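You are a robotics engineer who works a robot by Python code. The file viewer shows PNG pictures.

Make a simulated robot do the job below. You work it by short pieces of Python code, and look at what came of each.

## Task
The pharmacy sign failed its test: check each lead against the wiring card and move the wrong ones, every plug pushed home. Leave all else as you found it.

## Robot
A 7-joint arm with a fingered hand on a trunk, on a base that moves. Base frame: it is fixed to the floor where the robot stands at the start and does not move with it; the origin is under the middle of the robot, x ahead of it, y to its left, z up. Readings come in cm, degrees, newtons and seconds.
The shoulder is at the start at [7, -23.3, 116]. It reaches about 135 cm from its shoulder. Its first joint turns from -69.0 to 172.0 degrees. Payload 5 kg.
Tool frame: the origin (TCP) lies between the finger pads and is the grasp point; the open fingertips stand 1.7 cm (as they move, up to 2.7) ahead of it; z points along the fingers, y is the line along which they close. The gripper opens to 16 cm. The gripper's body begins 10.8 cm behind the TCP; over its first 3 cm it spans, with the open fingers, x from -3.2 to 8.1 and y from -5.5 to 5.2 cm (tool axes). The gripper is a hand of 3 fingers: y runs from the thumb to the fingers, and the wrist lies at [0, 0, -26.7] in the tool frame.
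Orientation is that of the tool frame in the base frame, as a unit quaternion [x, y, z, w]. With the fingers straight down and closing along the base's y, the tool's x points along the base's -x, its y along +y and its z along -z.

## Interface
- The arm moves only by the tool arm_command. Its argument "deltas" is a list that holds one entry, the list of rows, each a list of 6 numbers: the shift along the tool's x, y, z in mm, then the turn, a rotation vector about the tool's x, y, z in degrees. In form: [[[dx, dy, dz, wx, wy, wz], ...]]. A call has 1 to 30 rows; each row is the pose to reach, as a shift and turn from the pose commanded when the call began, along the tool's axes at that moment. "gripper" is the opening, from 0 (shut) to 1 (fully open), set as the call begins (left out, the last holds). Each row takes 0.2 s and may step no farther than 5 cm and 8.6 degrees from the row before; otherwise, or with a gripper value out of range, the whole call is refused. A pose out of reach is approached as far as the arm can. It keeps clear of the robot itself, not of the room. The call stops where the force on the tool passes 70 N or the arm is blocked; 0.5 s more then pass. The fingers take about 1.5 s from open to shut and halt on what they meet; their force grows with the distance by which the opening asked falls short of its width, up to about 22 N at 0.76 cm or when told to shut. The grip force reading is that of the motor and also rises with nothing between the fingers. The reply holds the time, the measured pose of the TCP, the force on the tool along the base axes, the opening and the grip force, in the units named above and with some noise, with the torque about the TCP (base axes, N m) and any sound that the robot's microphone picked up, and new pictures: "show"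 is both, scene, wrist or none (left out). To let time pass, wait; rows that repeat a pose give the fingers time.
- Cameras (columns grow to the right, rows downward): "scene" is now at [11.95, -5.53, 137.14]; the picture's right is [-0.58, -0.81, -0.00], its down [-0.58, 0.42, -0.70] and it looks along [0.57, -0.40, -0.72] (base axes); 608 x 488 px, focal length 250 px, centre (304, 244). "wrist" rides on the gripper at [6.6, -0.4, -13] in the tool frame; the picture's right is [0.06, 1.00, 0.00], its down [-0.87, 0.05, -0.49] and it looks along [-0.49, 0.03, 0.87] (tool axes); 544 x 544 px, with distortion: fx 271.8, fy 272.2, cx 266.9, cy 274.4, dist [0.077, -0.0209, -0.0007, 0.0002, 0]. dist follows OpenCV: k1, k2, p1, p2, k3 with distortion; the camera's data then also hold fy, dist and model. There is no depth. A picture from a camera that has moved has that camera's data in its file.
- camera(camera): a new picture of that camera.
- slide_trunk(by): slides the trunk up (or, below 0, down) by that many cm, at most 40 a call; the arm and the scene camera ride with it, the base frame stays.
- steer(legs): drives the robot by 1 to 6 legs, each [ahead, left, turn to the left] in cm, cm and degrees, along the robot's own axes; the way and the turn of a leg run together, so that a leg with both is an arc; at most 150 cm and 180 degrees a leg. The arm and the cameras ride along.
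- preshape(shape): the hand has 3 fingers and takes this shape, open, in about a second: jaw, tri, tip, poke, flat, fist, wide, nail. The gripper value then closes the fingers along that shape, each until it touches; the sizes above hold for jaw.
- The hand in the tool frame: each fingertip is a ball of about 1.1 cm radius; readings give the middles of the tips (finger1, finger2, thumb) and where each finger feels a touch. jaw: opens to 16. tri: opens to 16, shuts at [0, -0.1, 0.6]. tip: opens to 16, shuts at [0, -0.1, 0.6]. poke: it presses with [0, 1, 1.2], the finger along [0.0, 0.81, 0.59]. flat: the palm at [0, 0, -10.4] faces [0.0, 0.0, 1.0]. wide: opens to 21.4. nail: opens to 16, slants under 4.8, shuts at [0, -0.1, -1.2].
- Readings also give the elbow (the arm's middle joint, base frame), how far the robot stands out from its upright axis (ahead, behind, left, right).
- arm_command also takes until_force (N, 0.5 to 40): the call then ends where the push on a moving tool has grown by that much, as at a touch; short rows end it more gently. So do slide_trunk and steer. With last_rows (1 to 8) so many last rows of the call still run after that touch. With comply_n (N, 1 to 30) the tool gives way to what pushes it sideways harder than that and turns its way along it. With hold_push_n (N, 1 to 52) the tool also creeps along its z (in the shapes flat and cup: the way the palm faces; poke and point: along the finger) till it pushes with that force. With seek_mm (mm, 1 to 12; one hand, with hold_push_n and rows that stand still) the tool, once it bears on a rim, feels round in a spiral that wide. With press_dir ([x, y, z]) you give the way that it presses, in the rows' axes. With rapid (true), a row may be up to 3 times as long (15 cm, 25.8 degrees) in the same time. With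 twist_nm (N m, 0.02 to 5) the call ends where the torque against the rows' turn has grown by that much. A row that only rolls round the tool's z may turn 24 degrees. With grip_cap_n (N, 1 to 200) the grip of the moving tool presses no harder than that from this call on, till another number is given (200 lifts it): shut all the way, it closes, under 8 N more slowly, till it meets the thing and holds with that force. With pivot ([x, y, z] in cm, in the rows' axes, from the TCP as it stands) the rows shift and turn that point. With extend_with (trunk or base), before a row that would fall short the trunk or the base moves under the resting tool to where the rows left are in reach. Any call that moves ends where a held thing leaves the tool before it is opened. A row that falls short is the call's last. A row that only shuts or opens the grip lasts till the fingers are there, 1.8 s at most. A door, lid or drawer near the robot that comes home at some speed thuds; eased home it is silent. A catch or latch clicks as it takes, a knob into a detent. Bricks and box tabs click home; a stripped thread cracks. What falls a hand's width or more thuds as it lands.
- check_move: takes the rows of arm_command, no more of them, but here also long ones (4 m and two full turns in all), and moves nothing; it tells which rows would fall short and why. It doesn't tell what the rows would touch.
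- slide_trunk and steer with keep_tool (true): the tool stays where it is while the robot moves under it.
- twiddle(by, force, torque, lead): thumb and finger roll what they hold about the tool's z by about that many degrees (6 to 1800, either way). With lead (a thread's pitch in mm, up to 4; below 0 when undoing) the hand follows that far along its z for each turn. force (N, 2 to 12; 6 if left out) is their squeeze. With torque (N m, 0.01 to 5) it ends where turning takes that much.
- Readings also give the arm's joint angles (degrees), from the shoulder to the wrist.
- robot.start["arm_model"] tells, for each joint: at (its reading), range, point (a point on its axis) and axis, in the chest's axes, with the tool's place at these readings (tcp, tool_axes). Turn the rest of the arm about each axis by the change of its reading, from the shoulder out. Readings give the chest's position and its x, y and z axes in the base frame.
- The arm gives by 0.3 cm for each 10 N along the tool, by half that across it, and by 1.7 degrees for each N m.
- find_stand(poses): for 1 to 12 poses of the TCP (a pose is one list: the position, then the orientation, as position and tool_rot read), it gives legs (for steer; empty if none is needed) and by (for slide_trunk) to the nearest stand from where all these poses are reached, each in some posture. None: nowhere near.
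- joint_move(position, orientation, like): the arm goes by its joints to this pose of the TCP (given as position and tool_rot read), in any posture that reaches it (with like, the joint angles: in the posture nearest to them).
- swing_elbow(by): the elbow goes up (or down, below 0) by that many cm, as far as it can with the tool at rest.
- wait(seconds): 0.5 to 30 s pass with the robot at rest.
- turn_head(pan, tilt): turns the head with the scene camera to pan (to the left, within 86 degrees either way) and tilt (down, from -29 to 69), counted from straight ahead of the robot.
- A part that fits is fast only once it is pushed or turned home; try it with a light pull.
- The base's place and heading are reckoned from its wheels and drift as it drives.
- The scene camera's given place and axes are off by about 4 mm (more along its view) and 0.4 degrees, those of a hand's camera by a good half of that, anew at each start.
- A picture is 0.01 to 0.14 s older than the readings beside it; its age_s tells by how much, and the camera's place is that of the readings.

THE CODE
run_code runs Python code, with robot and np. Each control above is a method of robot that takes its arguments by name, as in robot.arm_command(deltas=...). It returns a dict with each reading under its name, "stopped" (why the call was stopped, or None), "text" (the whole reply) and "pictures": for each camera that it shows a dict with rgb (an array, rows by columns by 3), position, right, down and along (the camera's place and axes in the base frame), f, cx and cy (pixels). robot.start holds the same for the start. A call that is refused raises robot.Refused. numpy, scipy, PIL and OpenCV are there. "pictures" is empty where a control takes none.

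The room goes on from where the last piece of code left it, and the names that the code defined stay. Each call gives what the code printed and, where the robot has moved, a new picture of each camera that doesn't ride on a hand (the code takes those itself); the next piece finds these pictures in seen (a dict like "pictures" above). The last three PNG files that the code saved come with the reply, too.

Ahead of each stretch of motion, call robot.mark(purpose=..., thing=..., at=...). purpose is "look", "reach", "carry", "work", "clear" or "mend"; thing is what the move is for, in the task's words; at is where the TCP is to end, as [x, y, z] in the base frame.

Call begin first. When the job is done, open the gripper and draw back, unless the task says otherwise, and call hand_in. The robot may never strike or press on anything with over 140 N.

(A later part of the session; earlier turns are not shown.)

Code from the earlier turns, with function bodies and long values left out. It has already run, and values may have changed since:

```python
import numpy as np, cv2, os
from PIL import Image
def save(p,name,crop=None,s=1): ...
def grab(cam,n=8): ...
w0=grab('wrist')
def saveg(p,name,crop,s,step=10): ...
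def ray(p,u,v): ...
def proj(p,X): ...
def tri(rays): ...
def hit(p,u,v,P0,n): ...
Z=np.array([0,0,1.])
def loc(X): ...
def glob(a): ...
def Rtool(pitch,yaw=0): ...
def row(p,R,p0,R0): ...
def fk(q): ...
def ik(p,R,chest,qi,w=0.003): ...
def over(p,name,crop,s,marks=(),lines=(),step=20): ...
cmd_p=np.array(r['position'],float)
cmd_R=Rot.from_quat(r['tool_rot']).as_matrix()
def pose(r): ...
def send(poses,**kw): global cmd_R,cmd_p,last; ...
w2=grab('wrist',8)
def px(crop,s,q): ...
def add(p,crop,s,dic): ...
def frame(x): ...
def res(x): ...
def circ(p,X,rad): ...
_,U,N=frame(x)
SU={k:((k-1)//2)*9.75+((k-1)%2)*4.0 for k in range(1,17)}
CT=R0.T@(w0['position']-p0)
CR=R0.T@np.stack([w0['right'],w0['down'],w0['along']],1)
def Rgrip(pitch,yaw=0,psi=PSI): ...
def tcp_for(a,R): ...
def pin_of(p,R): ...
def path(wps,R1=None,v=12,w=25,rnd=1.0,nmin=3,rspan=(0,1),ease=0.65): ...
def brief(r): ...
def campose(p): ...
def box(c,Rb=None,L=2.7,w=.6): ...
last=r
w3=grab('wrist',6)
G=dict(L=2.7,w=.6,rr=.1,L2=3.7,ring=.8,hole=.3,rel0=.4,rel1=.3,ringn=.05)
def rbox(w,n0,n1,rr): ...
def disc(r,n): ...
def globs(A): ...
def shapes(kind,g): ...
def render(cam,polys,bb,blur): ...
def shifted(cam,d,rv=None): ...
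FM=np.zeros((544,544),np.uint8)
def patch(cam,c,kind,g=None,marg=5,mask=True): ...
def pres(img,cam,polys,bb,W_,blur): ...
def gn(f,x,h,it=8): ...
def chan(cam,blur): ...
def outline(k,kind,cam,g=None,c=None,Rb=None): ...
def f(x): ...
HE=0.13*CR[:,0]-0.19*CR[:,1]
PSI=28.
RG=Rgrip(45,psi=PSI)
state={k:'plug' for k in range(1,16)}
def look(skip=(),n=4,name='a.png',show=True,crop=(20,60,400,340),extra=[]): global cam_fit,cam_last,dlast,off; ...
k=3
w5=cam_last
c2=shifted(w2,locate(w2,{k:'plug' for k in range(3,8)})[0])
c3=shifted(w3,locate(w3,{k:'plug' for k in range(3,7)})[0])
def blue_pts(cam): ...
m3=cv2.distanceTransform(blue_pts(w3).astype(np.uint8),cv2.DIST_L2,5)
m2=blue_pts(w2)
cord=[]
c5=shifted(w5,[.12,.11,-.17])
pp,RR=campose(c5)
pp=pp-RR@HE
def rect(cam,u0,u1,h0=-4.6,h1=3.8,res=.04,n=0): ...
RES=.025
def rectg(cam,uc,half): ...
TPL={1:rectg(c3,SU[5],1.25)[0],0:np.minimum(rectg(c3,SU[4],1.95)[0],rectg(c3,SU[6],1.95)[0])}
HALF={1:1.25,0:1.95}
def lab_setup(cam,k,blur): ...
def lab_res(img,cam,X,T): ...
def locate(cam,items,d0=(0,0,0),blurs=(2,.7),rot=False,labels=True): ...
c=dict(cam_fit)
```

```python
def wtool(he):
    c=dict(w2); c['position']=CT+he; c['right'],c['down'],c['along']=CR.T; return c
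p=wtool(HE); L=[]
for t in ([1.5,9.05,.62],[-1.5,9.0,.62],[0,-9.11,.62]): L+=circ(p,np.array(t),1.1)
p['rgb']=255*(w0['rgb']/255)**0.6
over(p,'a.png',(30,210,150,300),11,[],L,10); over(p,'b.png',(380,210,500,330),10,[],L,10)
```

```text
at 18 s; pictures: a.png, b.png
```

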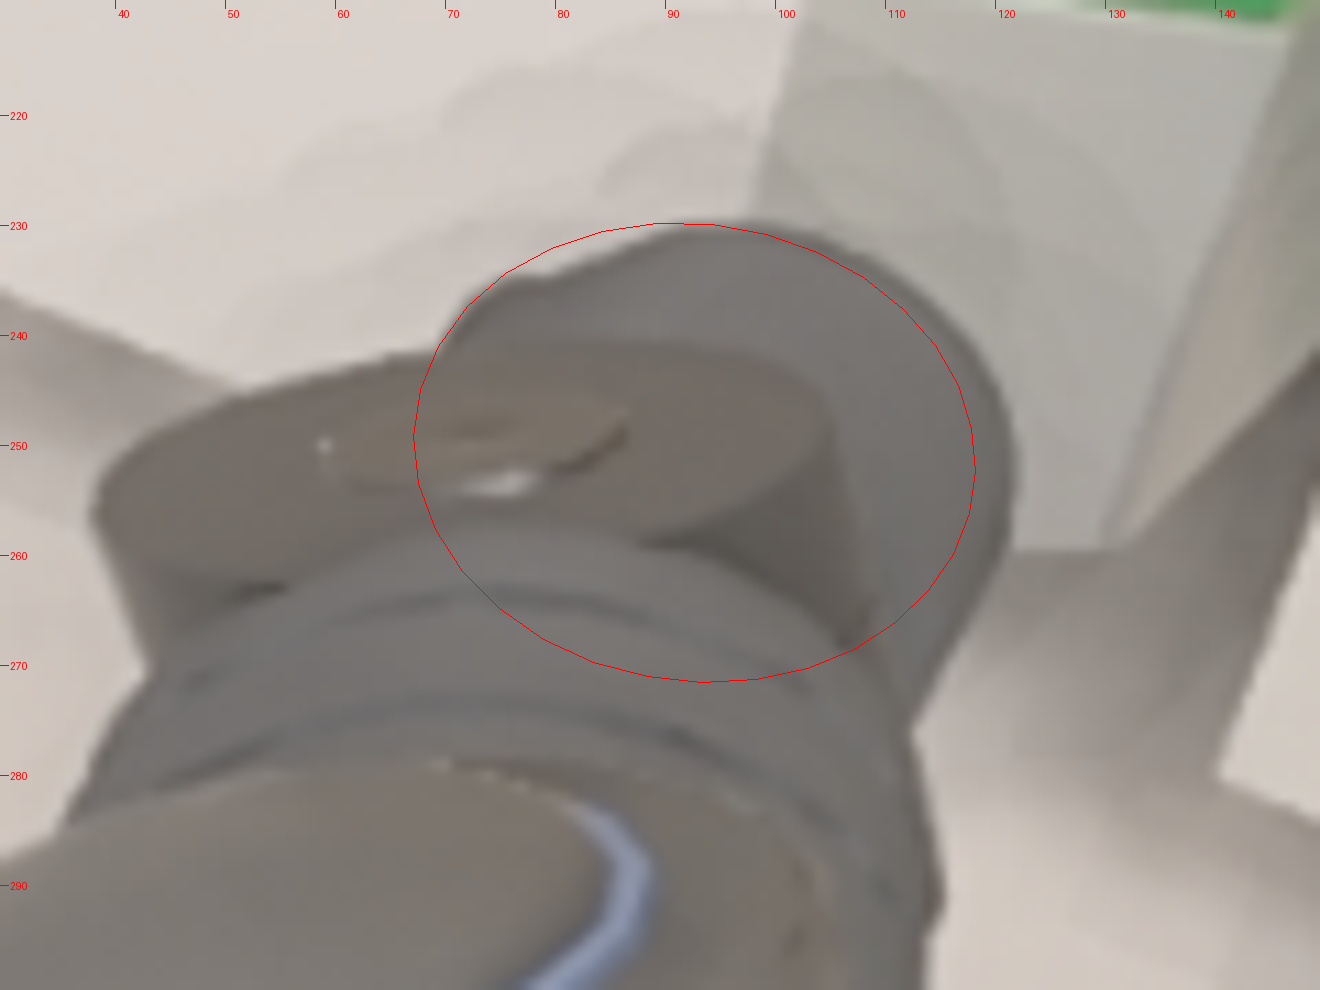

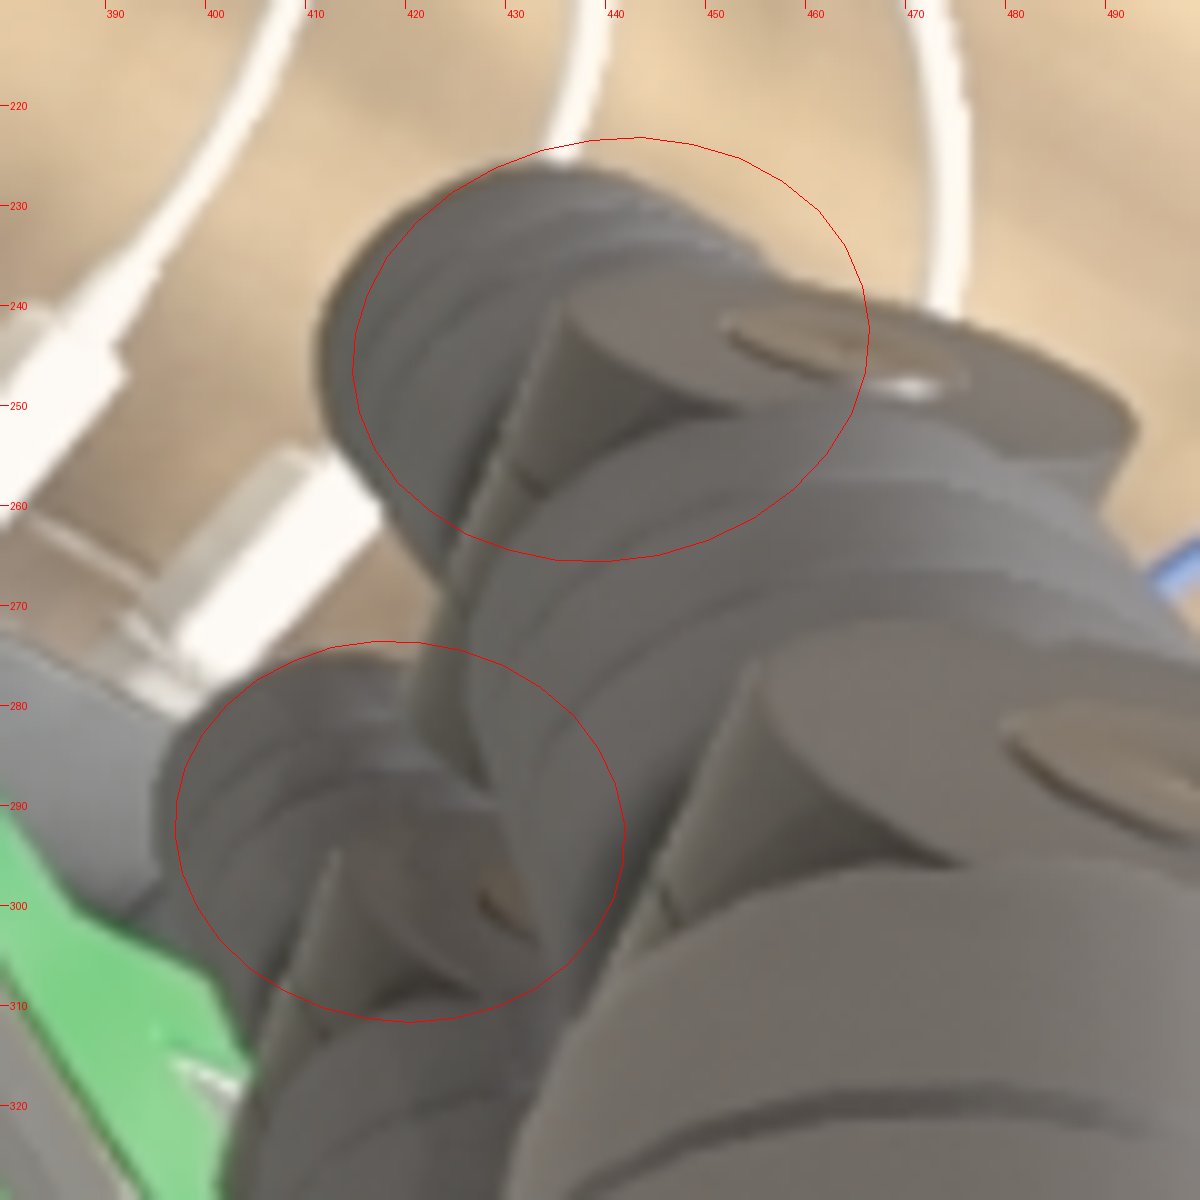

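```python
HE=0.13*CR[:,0]-0.19*CR[:,1]-0.35*CR[:,2]
NG=1.85
tr=look(skip=(3,4),show=False)
r=send(path([np.array([SU[k],NG,0])-off],RG,nmin=1))
tr=look(skip=(3,4),show=False)
if abs(tr[0]-SU[k])<.15 and abs(tr[1]-NG)<.25 and abs(tr[2])<.2:
    r=send([(cmd_p,cmd_R)],gripper=0.0)
    tr=look(skip=(3,4),extra=outline(3,'plug',cam_fit),crop=(150,170,400,340))
    saveg(cam_last,'b.png',(190,200,360,330),8,10)
```

```text
vis pin [ 9.66  1.56 -0.04] off [ 0.12 -0.22  0.03] d [ 0.21  0.21 -0.07] rms 0.61 n (1, 4)
t 19.1 pin [9.52 1.9  0.01] cmd [ 9.63  2.07 -0.03] dR [ 0.21 -0.56  0.03] F [-1.26  0.14  1.2 ] open 1.59 grip 0.0 elbow [42. 25. 58.] stop None
     fingertips: [[1.53, 1.92, 0.68], [-1.52, 1.91, 0.75], [0.02, -2.05, 0.44]]
     touch: [-, -, [0.5, -3.14, 0.37]]
     joint angles: [-49.3, 121.4, 12.0, 132.1, -33.1, -54.1, 45.0]
vis pin [9.67 1.66 0.04] off [ 0.04 -0.41  0.07] d [ 0.3   0.06 -0.16] rms 0.61 n (1, 4)
t 20.3 pin [9.56 1.64 0.12] cmd [ 9.63  2.07 -0.03] dR [ 0.21 -0.56  0.03] F [ 1.93 -1.78  1.5 ] open 0.0 grip 22.0 elbow [42. 25. 58.] stop None
     mean force: [0.23, -0.75, 0.59]
     fingertips: [[1.55, 0.23, 0.29], [-1.47, 1.33, 0.67], [-0.01, -1.11, 0.49]]
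     touch: [[0.69, 0.14, -0.08], [-1.13, 0.55, 0.7], [-0.44, -0.42, 0.51]]
     joint angles: [-49.3, 121.3, 12.0, 132.0, -33.0, -54.1, 45.0]
vis pin [9.77 1.57 0.04] off [ 0.14 -0.5   0.07] d [ 0.12  0.1  -0.09] rms 0.60 n (1, 4)
at 20 s; pictures: scene, a.png, b.png
```

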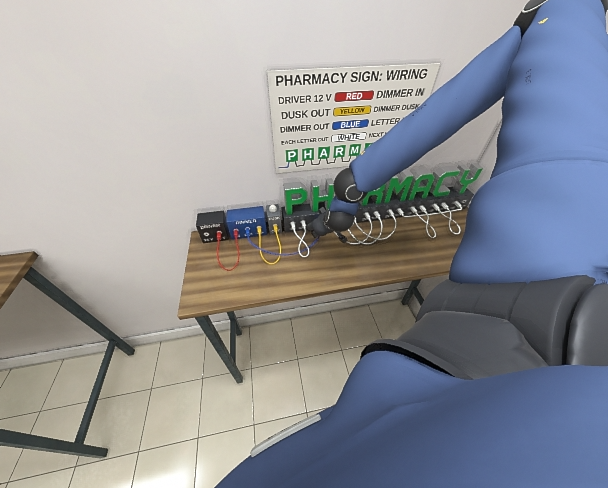

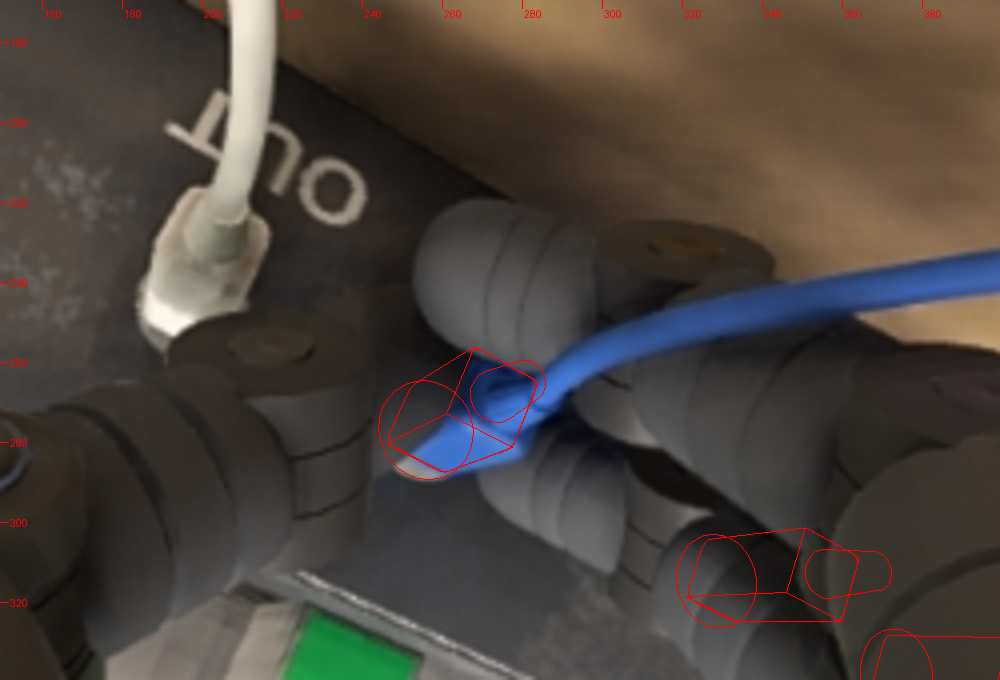

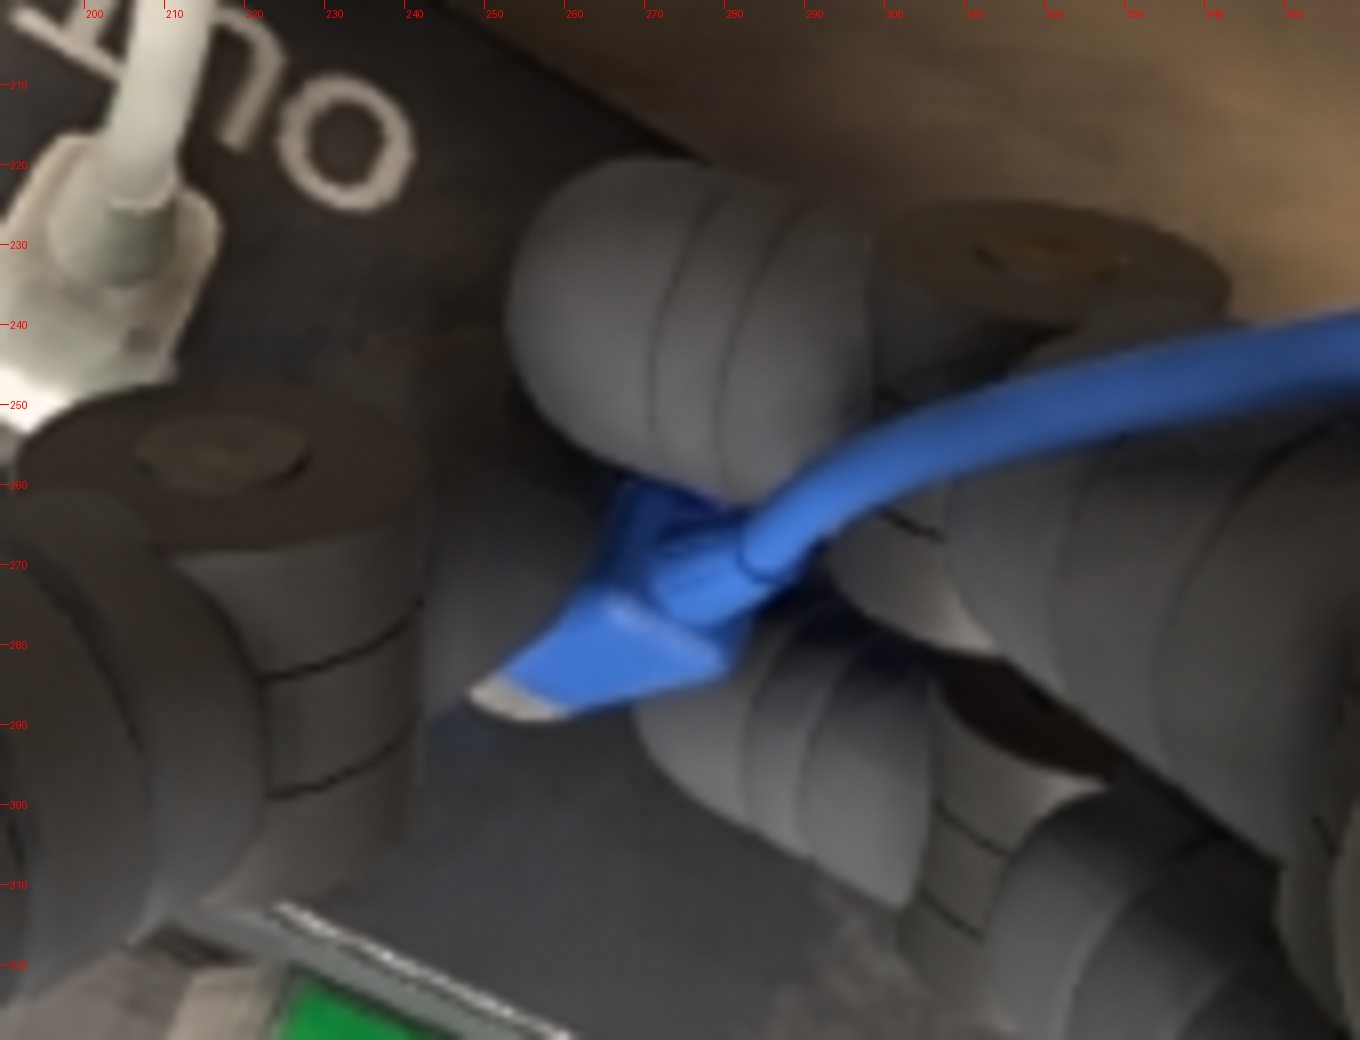

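```python
robot.mark(purpose='work',thing='pull the blue plug out of H IN',at=list(map(float,tcp_for([SU[3],4.6,0],RG))))
wg=cam_last; wgf=cam_fit
c=pin_of(cmd_p,cmd_R)
r=send(path([c+[0,2.8,0]],RG,v=3),until_force=30)
state[3]='empty'
tr=look(skip=(3,),crop=(150,170,400,340),extra=outline(3,'empty',cam_fit))
saveg(cam_last,'b.png',(190,200,360,330),8,10)
```

```text
t 22.1 pin [9.56 4.73 0.03] cmd [ 9.63  4.87 -0.03] dR [ 0.21 -0.56  0.03] F [-0.39  1.06 -0.1 ] open 0.0 grip 22.4 elbow [42. 25. 58.] stop None
     fingertips: [[1.45, 0.09, 0.26], [-1.47, 1.33, 0.67], [-0.01, -1.11, 0.49]]
     touch: [-, [-1.12, 0.61, 0.71], [-0.32, -0.32, 0.46]]
     joint angles: [-49.5, 121.4, 11.5, 135.1, -34.6, -56.9, 47.4]
     heard: pop
vis pin [9.61 4.42 0.02] off [-0.02 -0.45  0.06] d [ 0.12  0.08 -0.16] rms 0.57 n (1, 4)
at 22 s; pictures: scene, a.png, b.png
```

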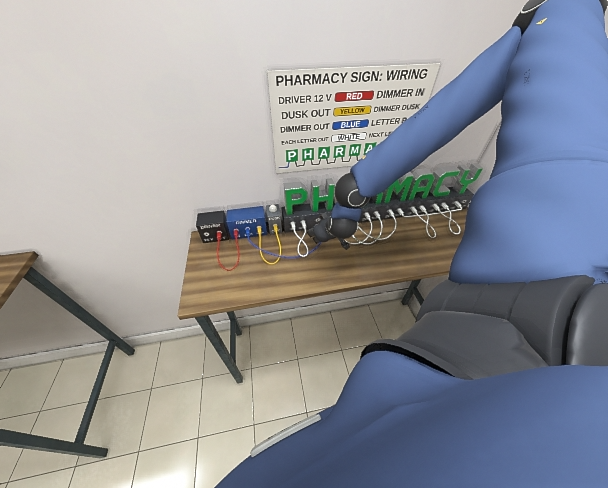

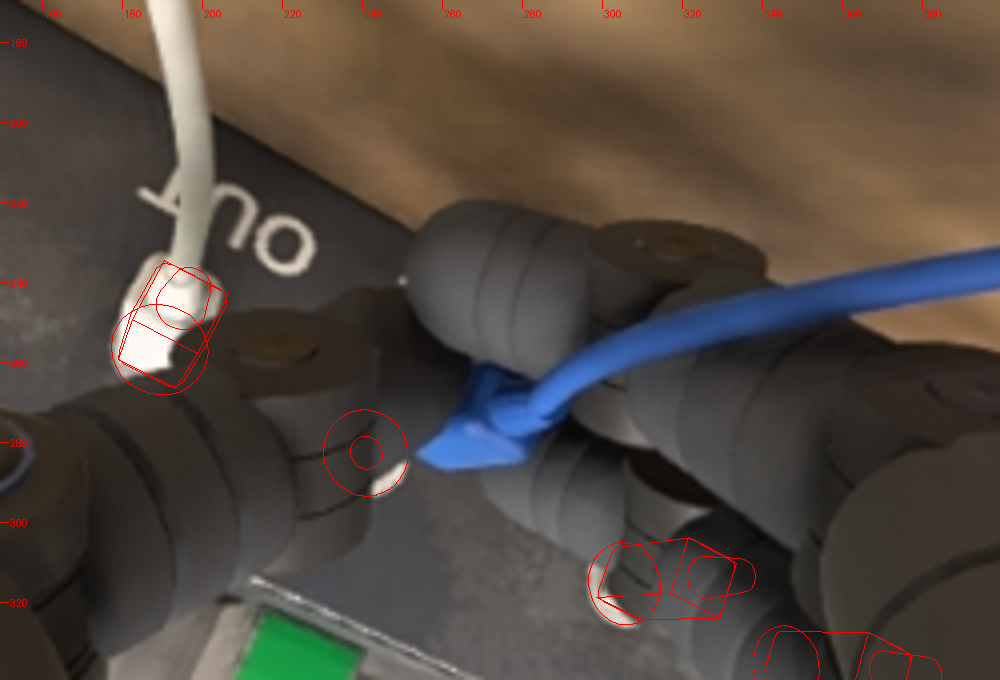

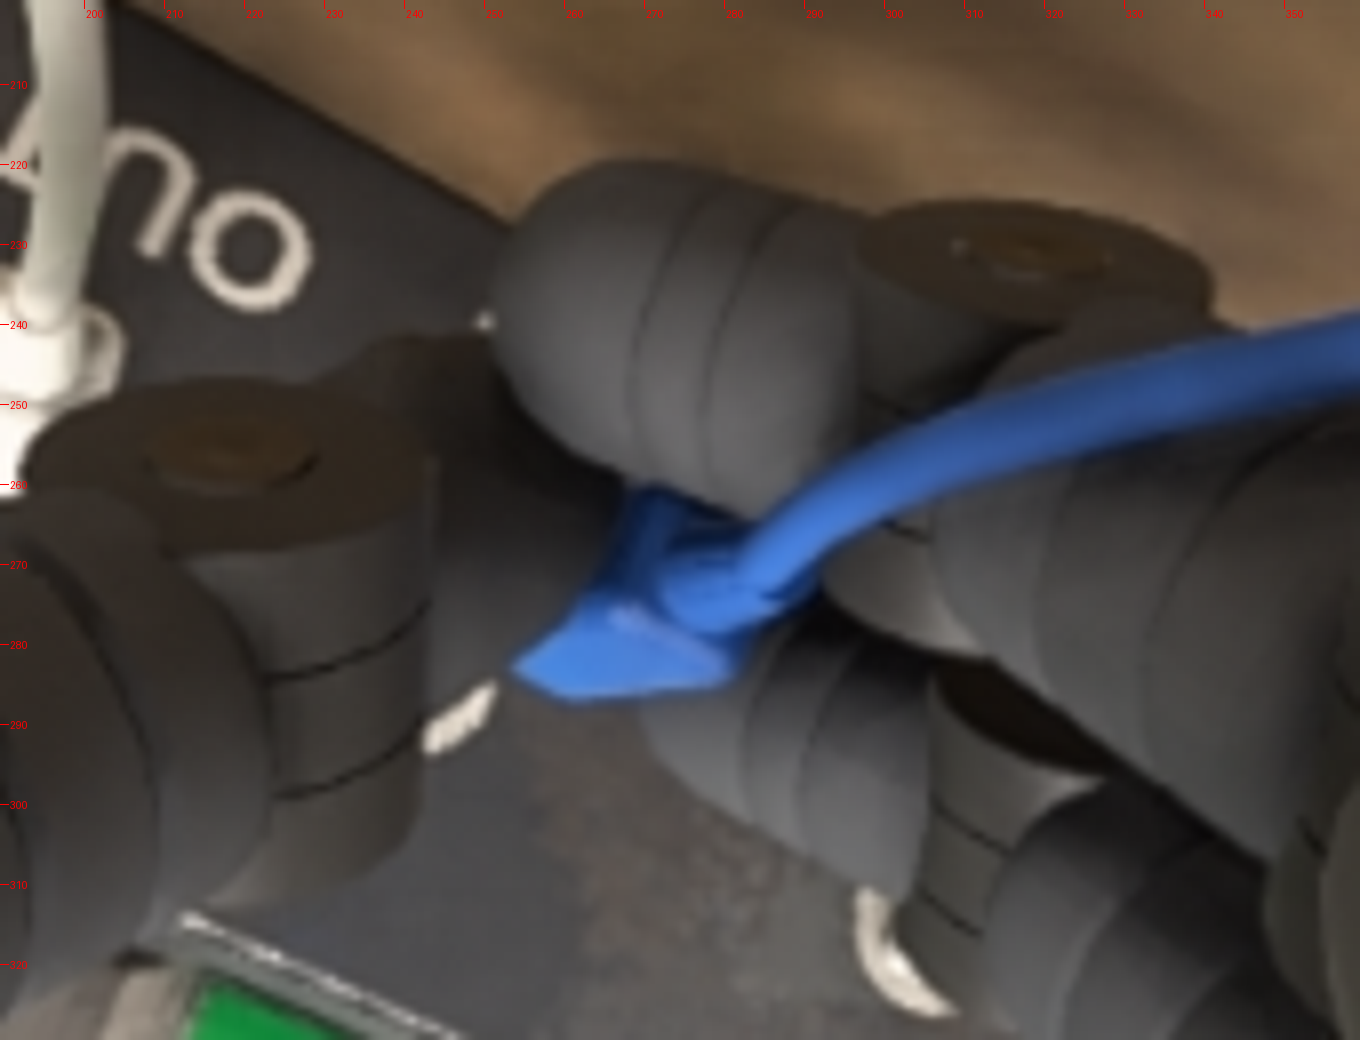

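```python
RP=Rgrip(17,psi=PSI)
sA=grab('scene',4)
robot.mark(purpose='carry',thing='blue plug, to wait on the table',at=list(map(float,tcp_for([-1,20,-2.1],RP))))
ps=path([[9.5,12,1.0],[6,19,1.2],[-1,20,-0.6]],RP,v=10,rnd=2.5,rspan=(0,.75))
print(robot.check_move(deltas=[[list(map(float,row(p,R,cmd_p,cmd_R))) for p,R in ps]])['text'].split('\n')[0])
r=send(ps)
sB=grab('scene',4); wB=grab('wrist',3)
saveg(sA,'a.png',(190,190,390,300),7,20); saveg(sB,'b.png',(190,190,390,300),7,20); save(wB,'c.png',None,2.2)
```

```text
every row is in reach
t 25.3 pin [-1.07 19.91 -0.59] cmd [-1.  20.  -0.6] dR [ 0.24 -0.19 -0.06] F [-0.12  0.94 -0.1 ] open 0.0 grip 22.0 elbow [26. 20. 66.] stop None
     fingertips: [[1.45, 0.09, 0.26], [-1.45, 1.33, 0.8], [-0.04, -0.99, 0.34]]
     touch: [-, [-1.03, 0.76, 0.68], [-0.32, -0.35, 0.5]]
     joint angles: [-51.9, 139.2, 24.0, 141.3, -48.9, -24.9, 78.4]
at 27 s; pictures: scene, a.png, b.png, c.png
```

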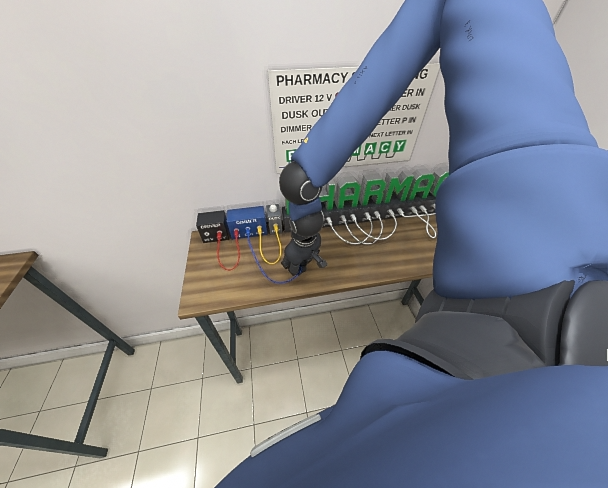

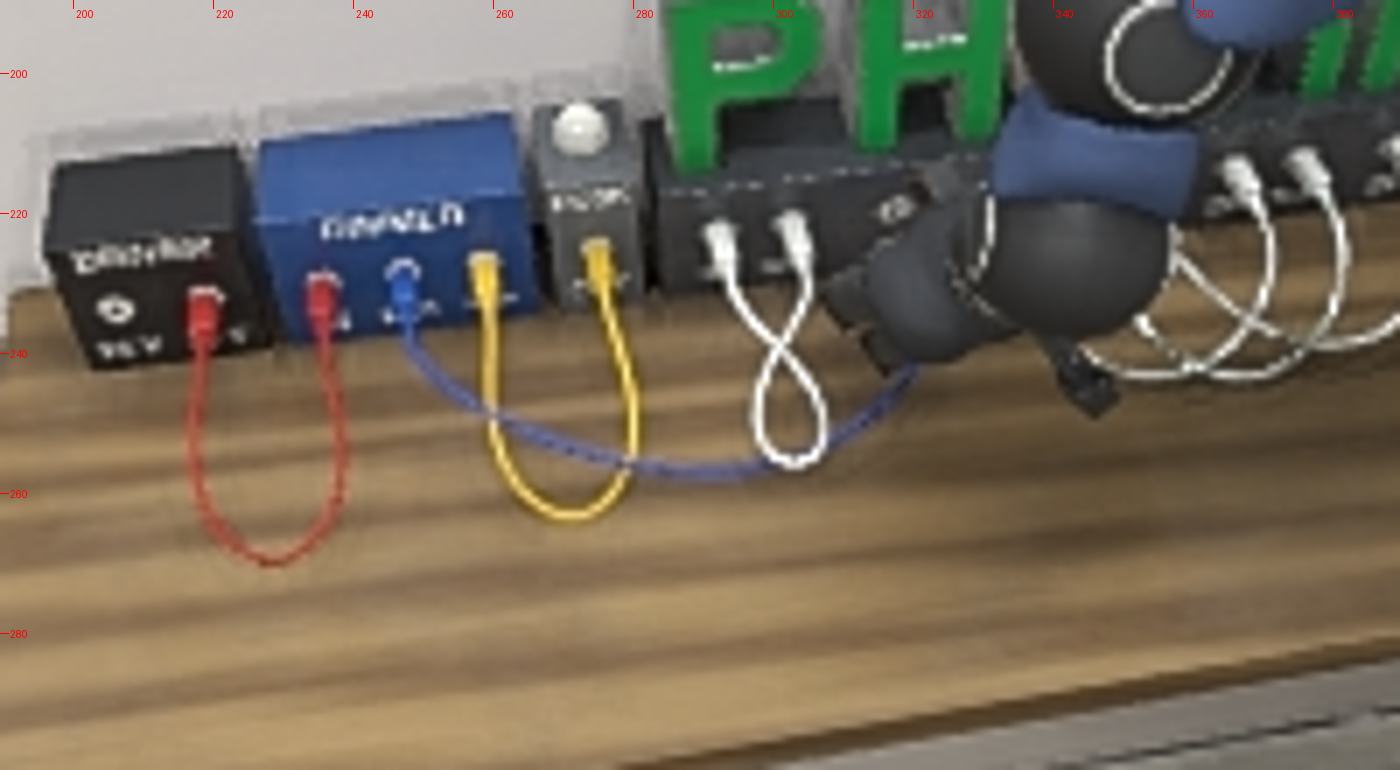

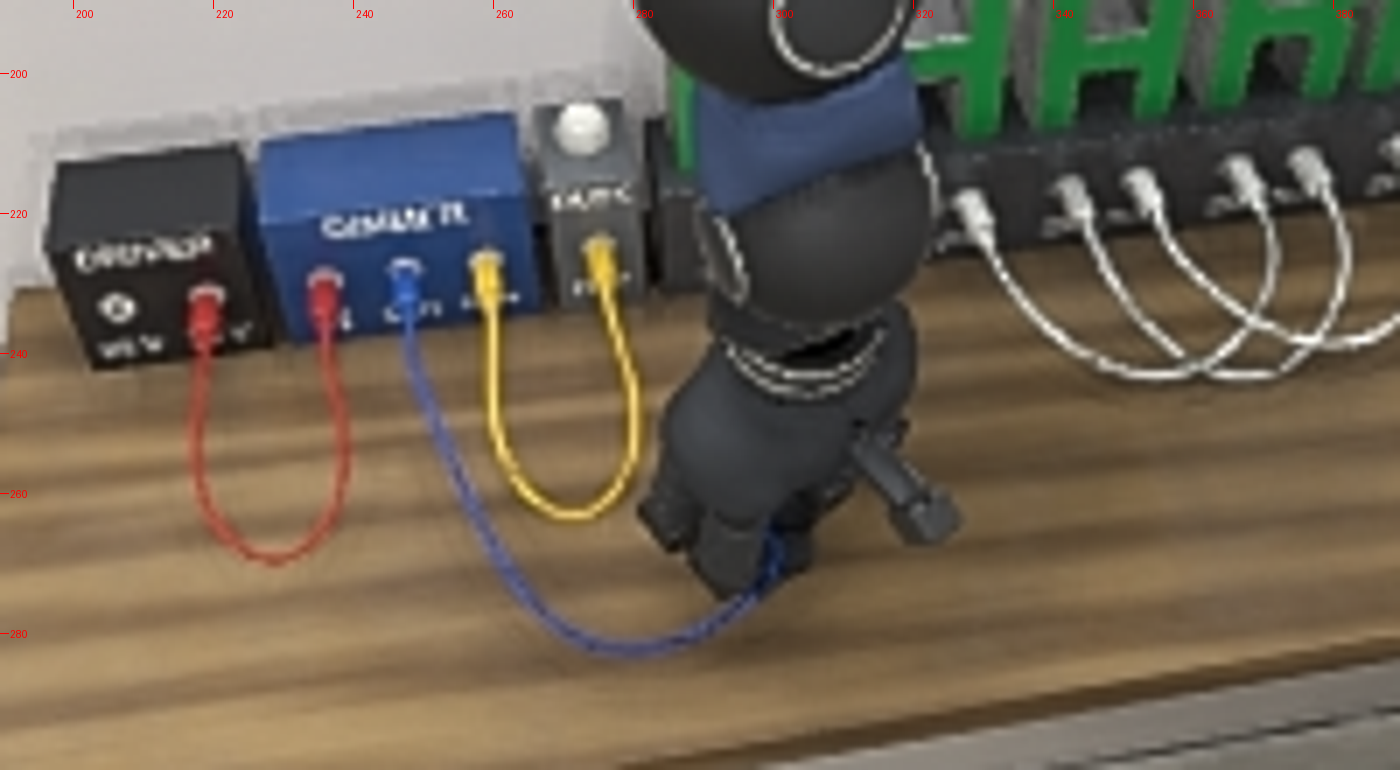

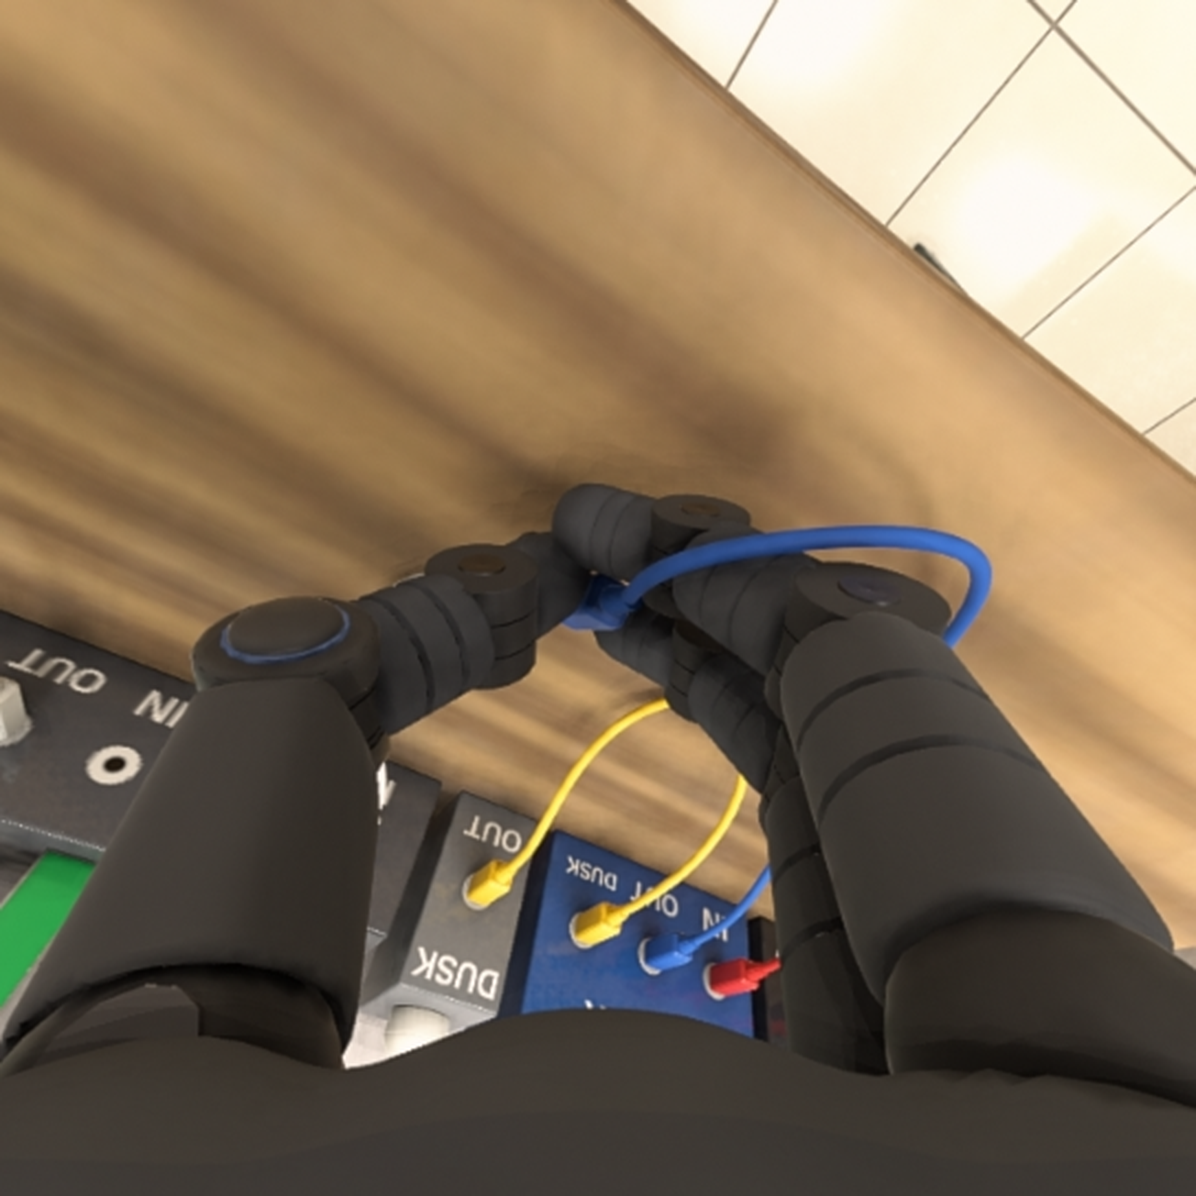

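```python
saveg(wB,'a.png',(190,200,360,330),8,10)
c=pin_of(cmd_p,cmd_R)
r=send(path([[c[0],c[1],-2.35]],RP,v=3,ease=.3),until_force=2.5)
wC=grab('wrist',2); saveg(wC,'b.png',(190,200,360,330),8,10)
```

```text
t 31.7 pin [-1.11 19.88 -2.44] cmd [-1.   20.   -2.35] dR [ 0.24 -0.19 -0.06] F [0.53 0.19 0.4 ] open 0.0 grip 22.3 elbow [26. 19. 64.] stop None
     fingertips: [[1.45, 0.09, 0.26], [-1.46, 1.38, 0.84], [-0.04, -0.99, 0.34]]
     touch: [-, [-1.1, 0.76, 0.72], [-0.33, -0.3, 0.55]]
     joint angles: [-54.3, 139.3, 23.8, 140.5, -47.9, -26.8, 77.9]
at 32 s; pictures: scene, a.png, b.png
```

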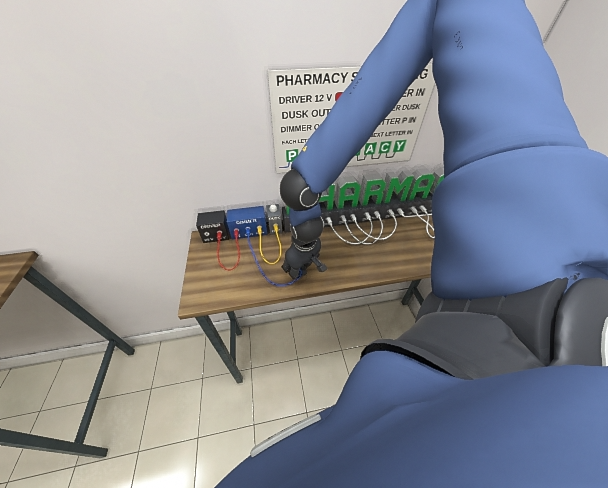

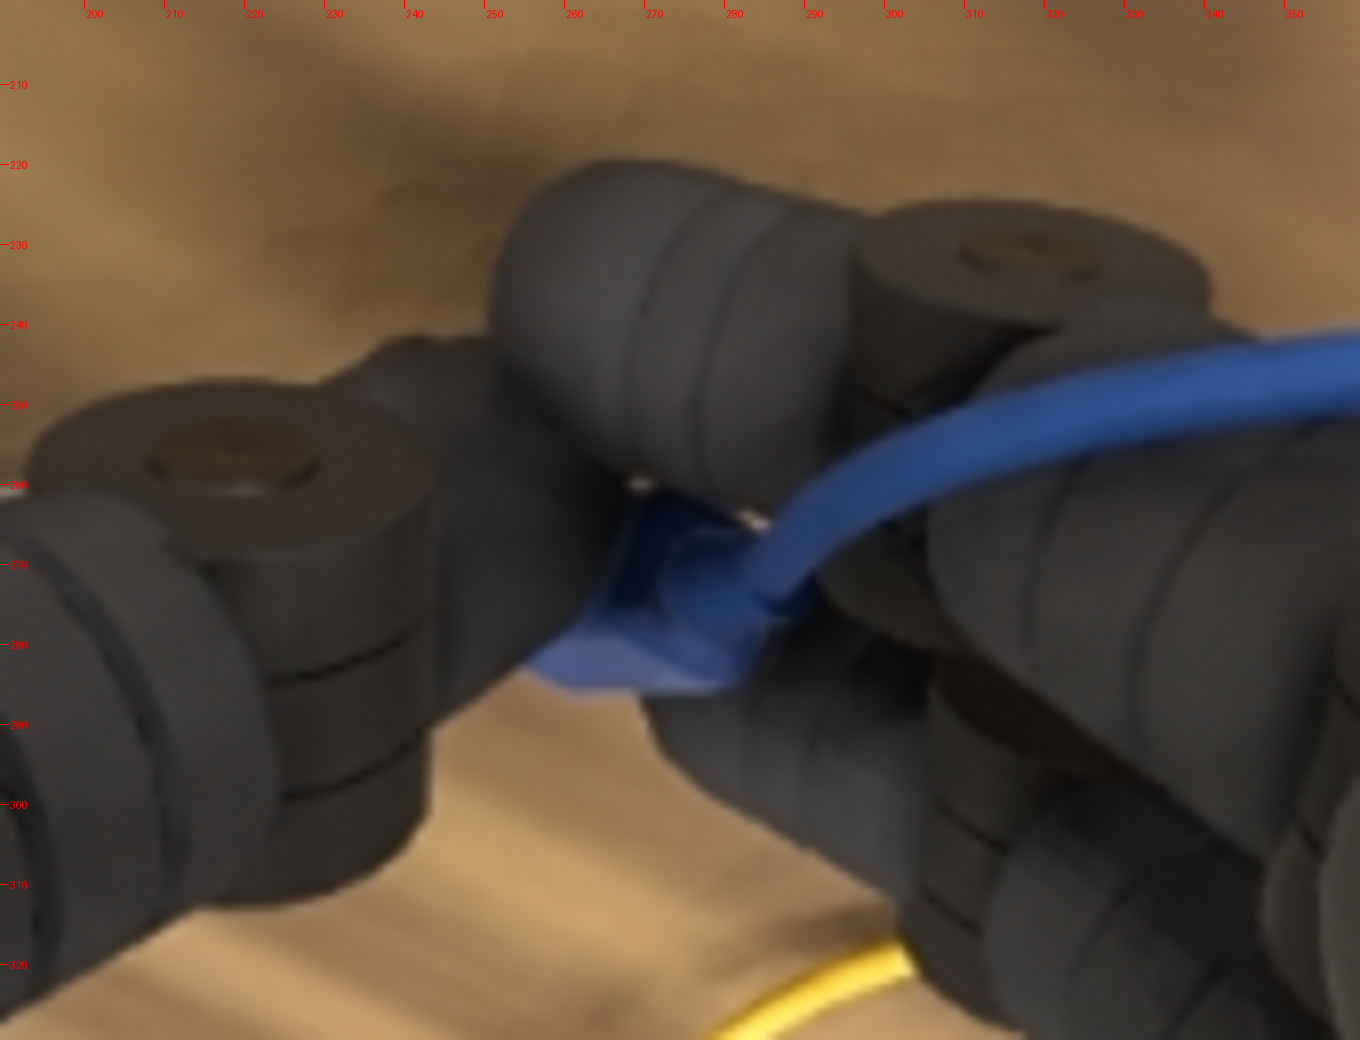

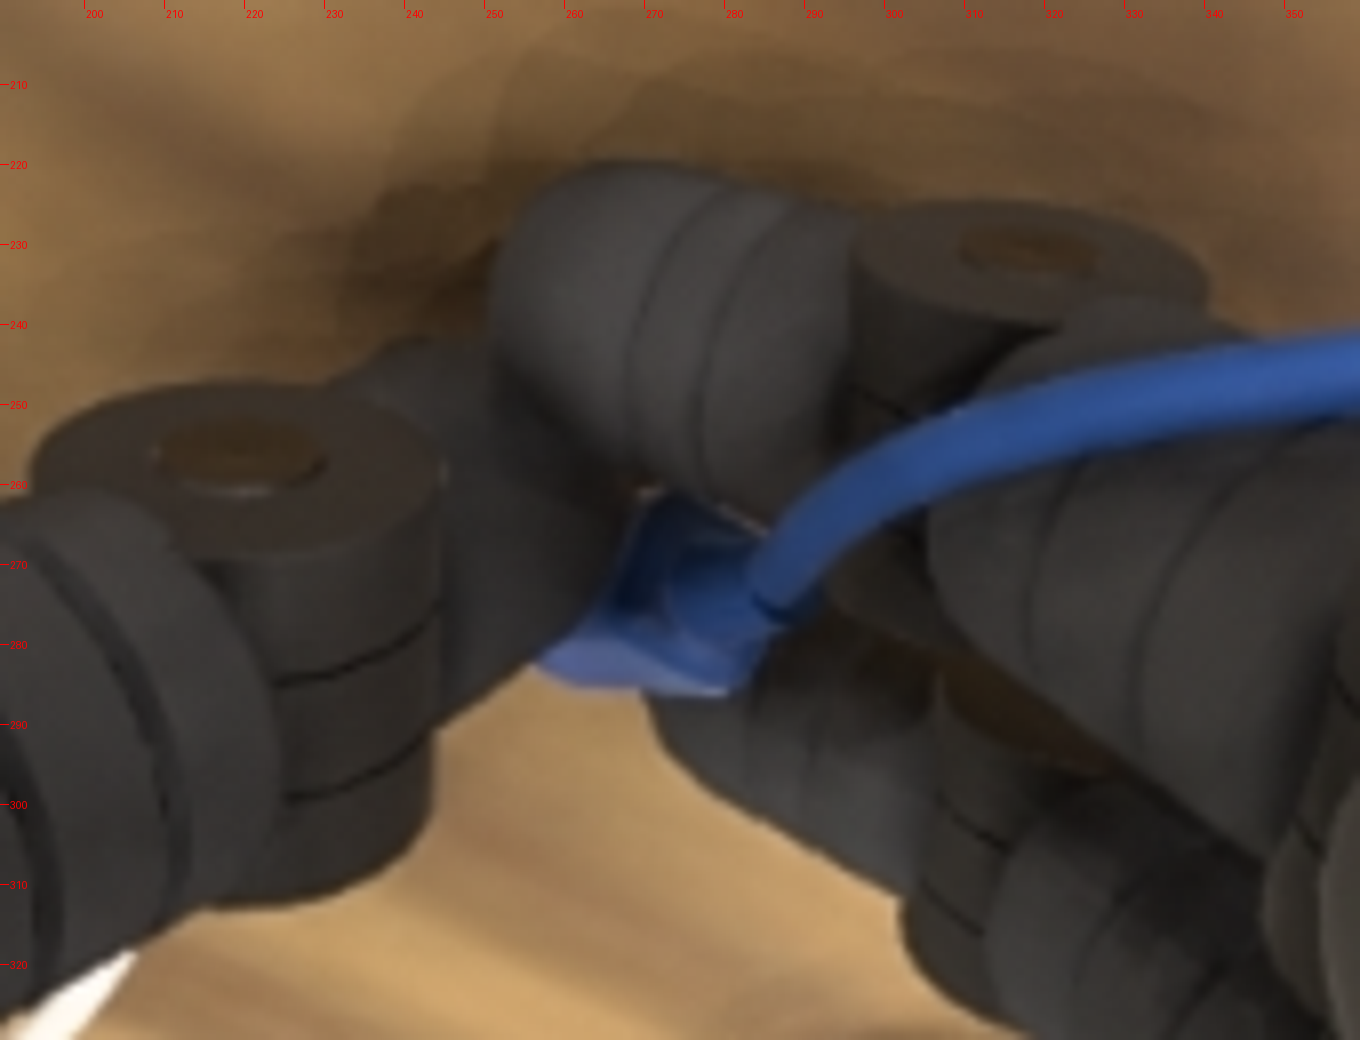

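```python
robot.mark(purpose='clear',thing='blue plug on the table',at=list(map(float,tcp_for([-1,20,3],RP))))
c=pin_of(cmd_p,cmd_R)
r=send([(cmd_p,cmd_R)]*2+path([[c[0]+.5,c[1]-.3,2.5]],RP,v=8),gripper=0.27)
wD=grab('wrist',4); sD=grab('scene',3)
saveg(wD,'a.png',(150,130,420,330),5.5,20); saveg(sD,'b.png',(190,190,390,300),7,20)
```

```text
t 34.7 pin [-0.55 19.48  2.49] cmd [-0.5 19.7  2.5] dR [ 0.36 -0.19 -0.05] F [0.71 0.11 0.4 ] open 4.33 grip 0.2 elbow [28. 22. 68.] stop None
     fingertips: [[1.49, 3.27, 0.57], [-1.46, 3.19, 0.56], [-0.04, -3.41, 0.43]]
     joint angles: [-47.1, 137.9, 23.5, 142.3, -50.0, -21.3, 77.7]
at 35 s; pictures: scene, a.png, b.png
```

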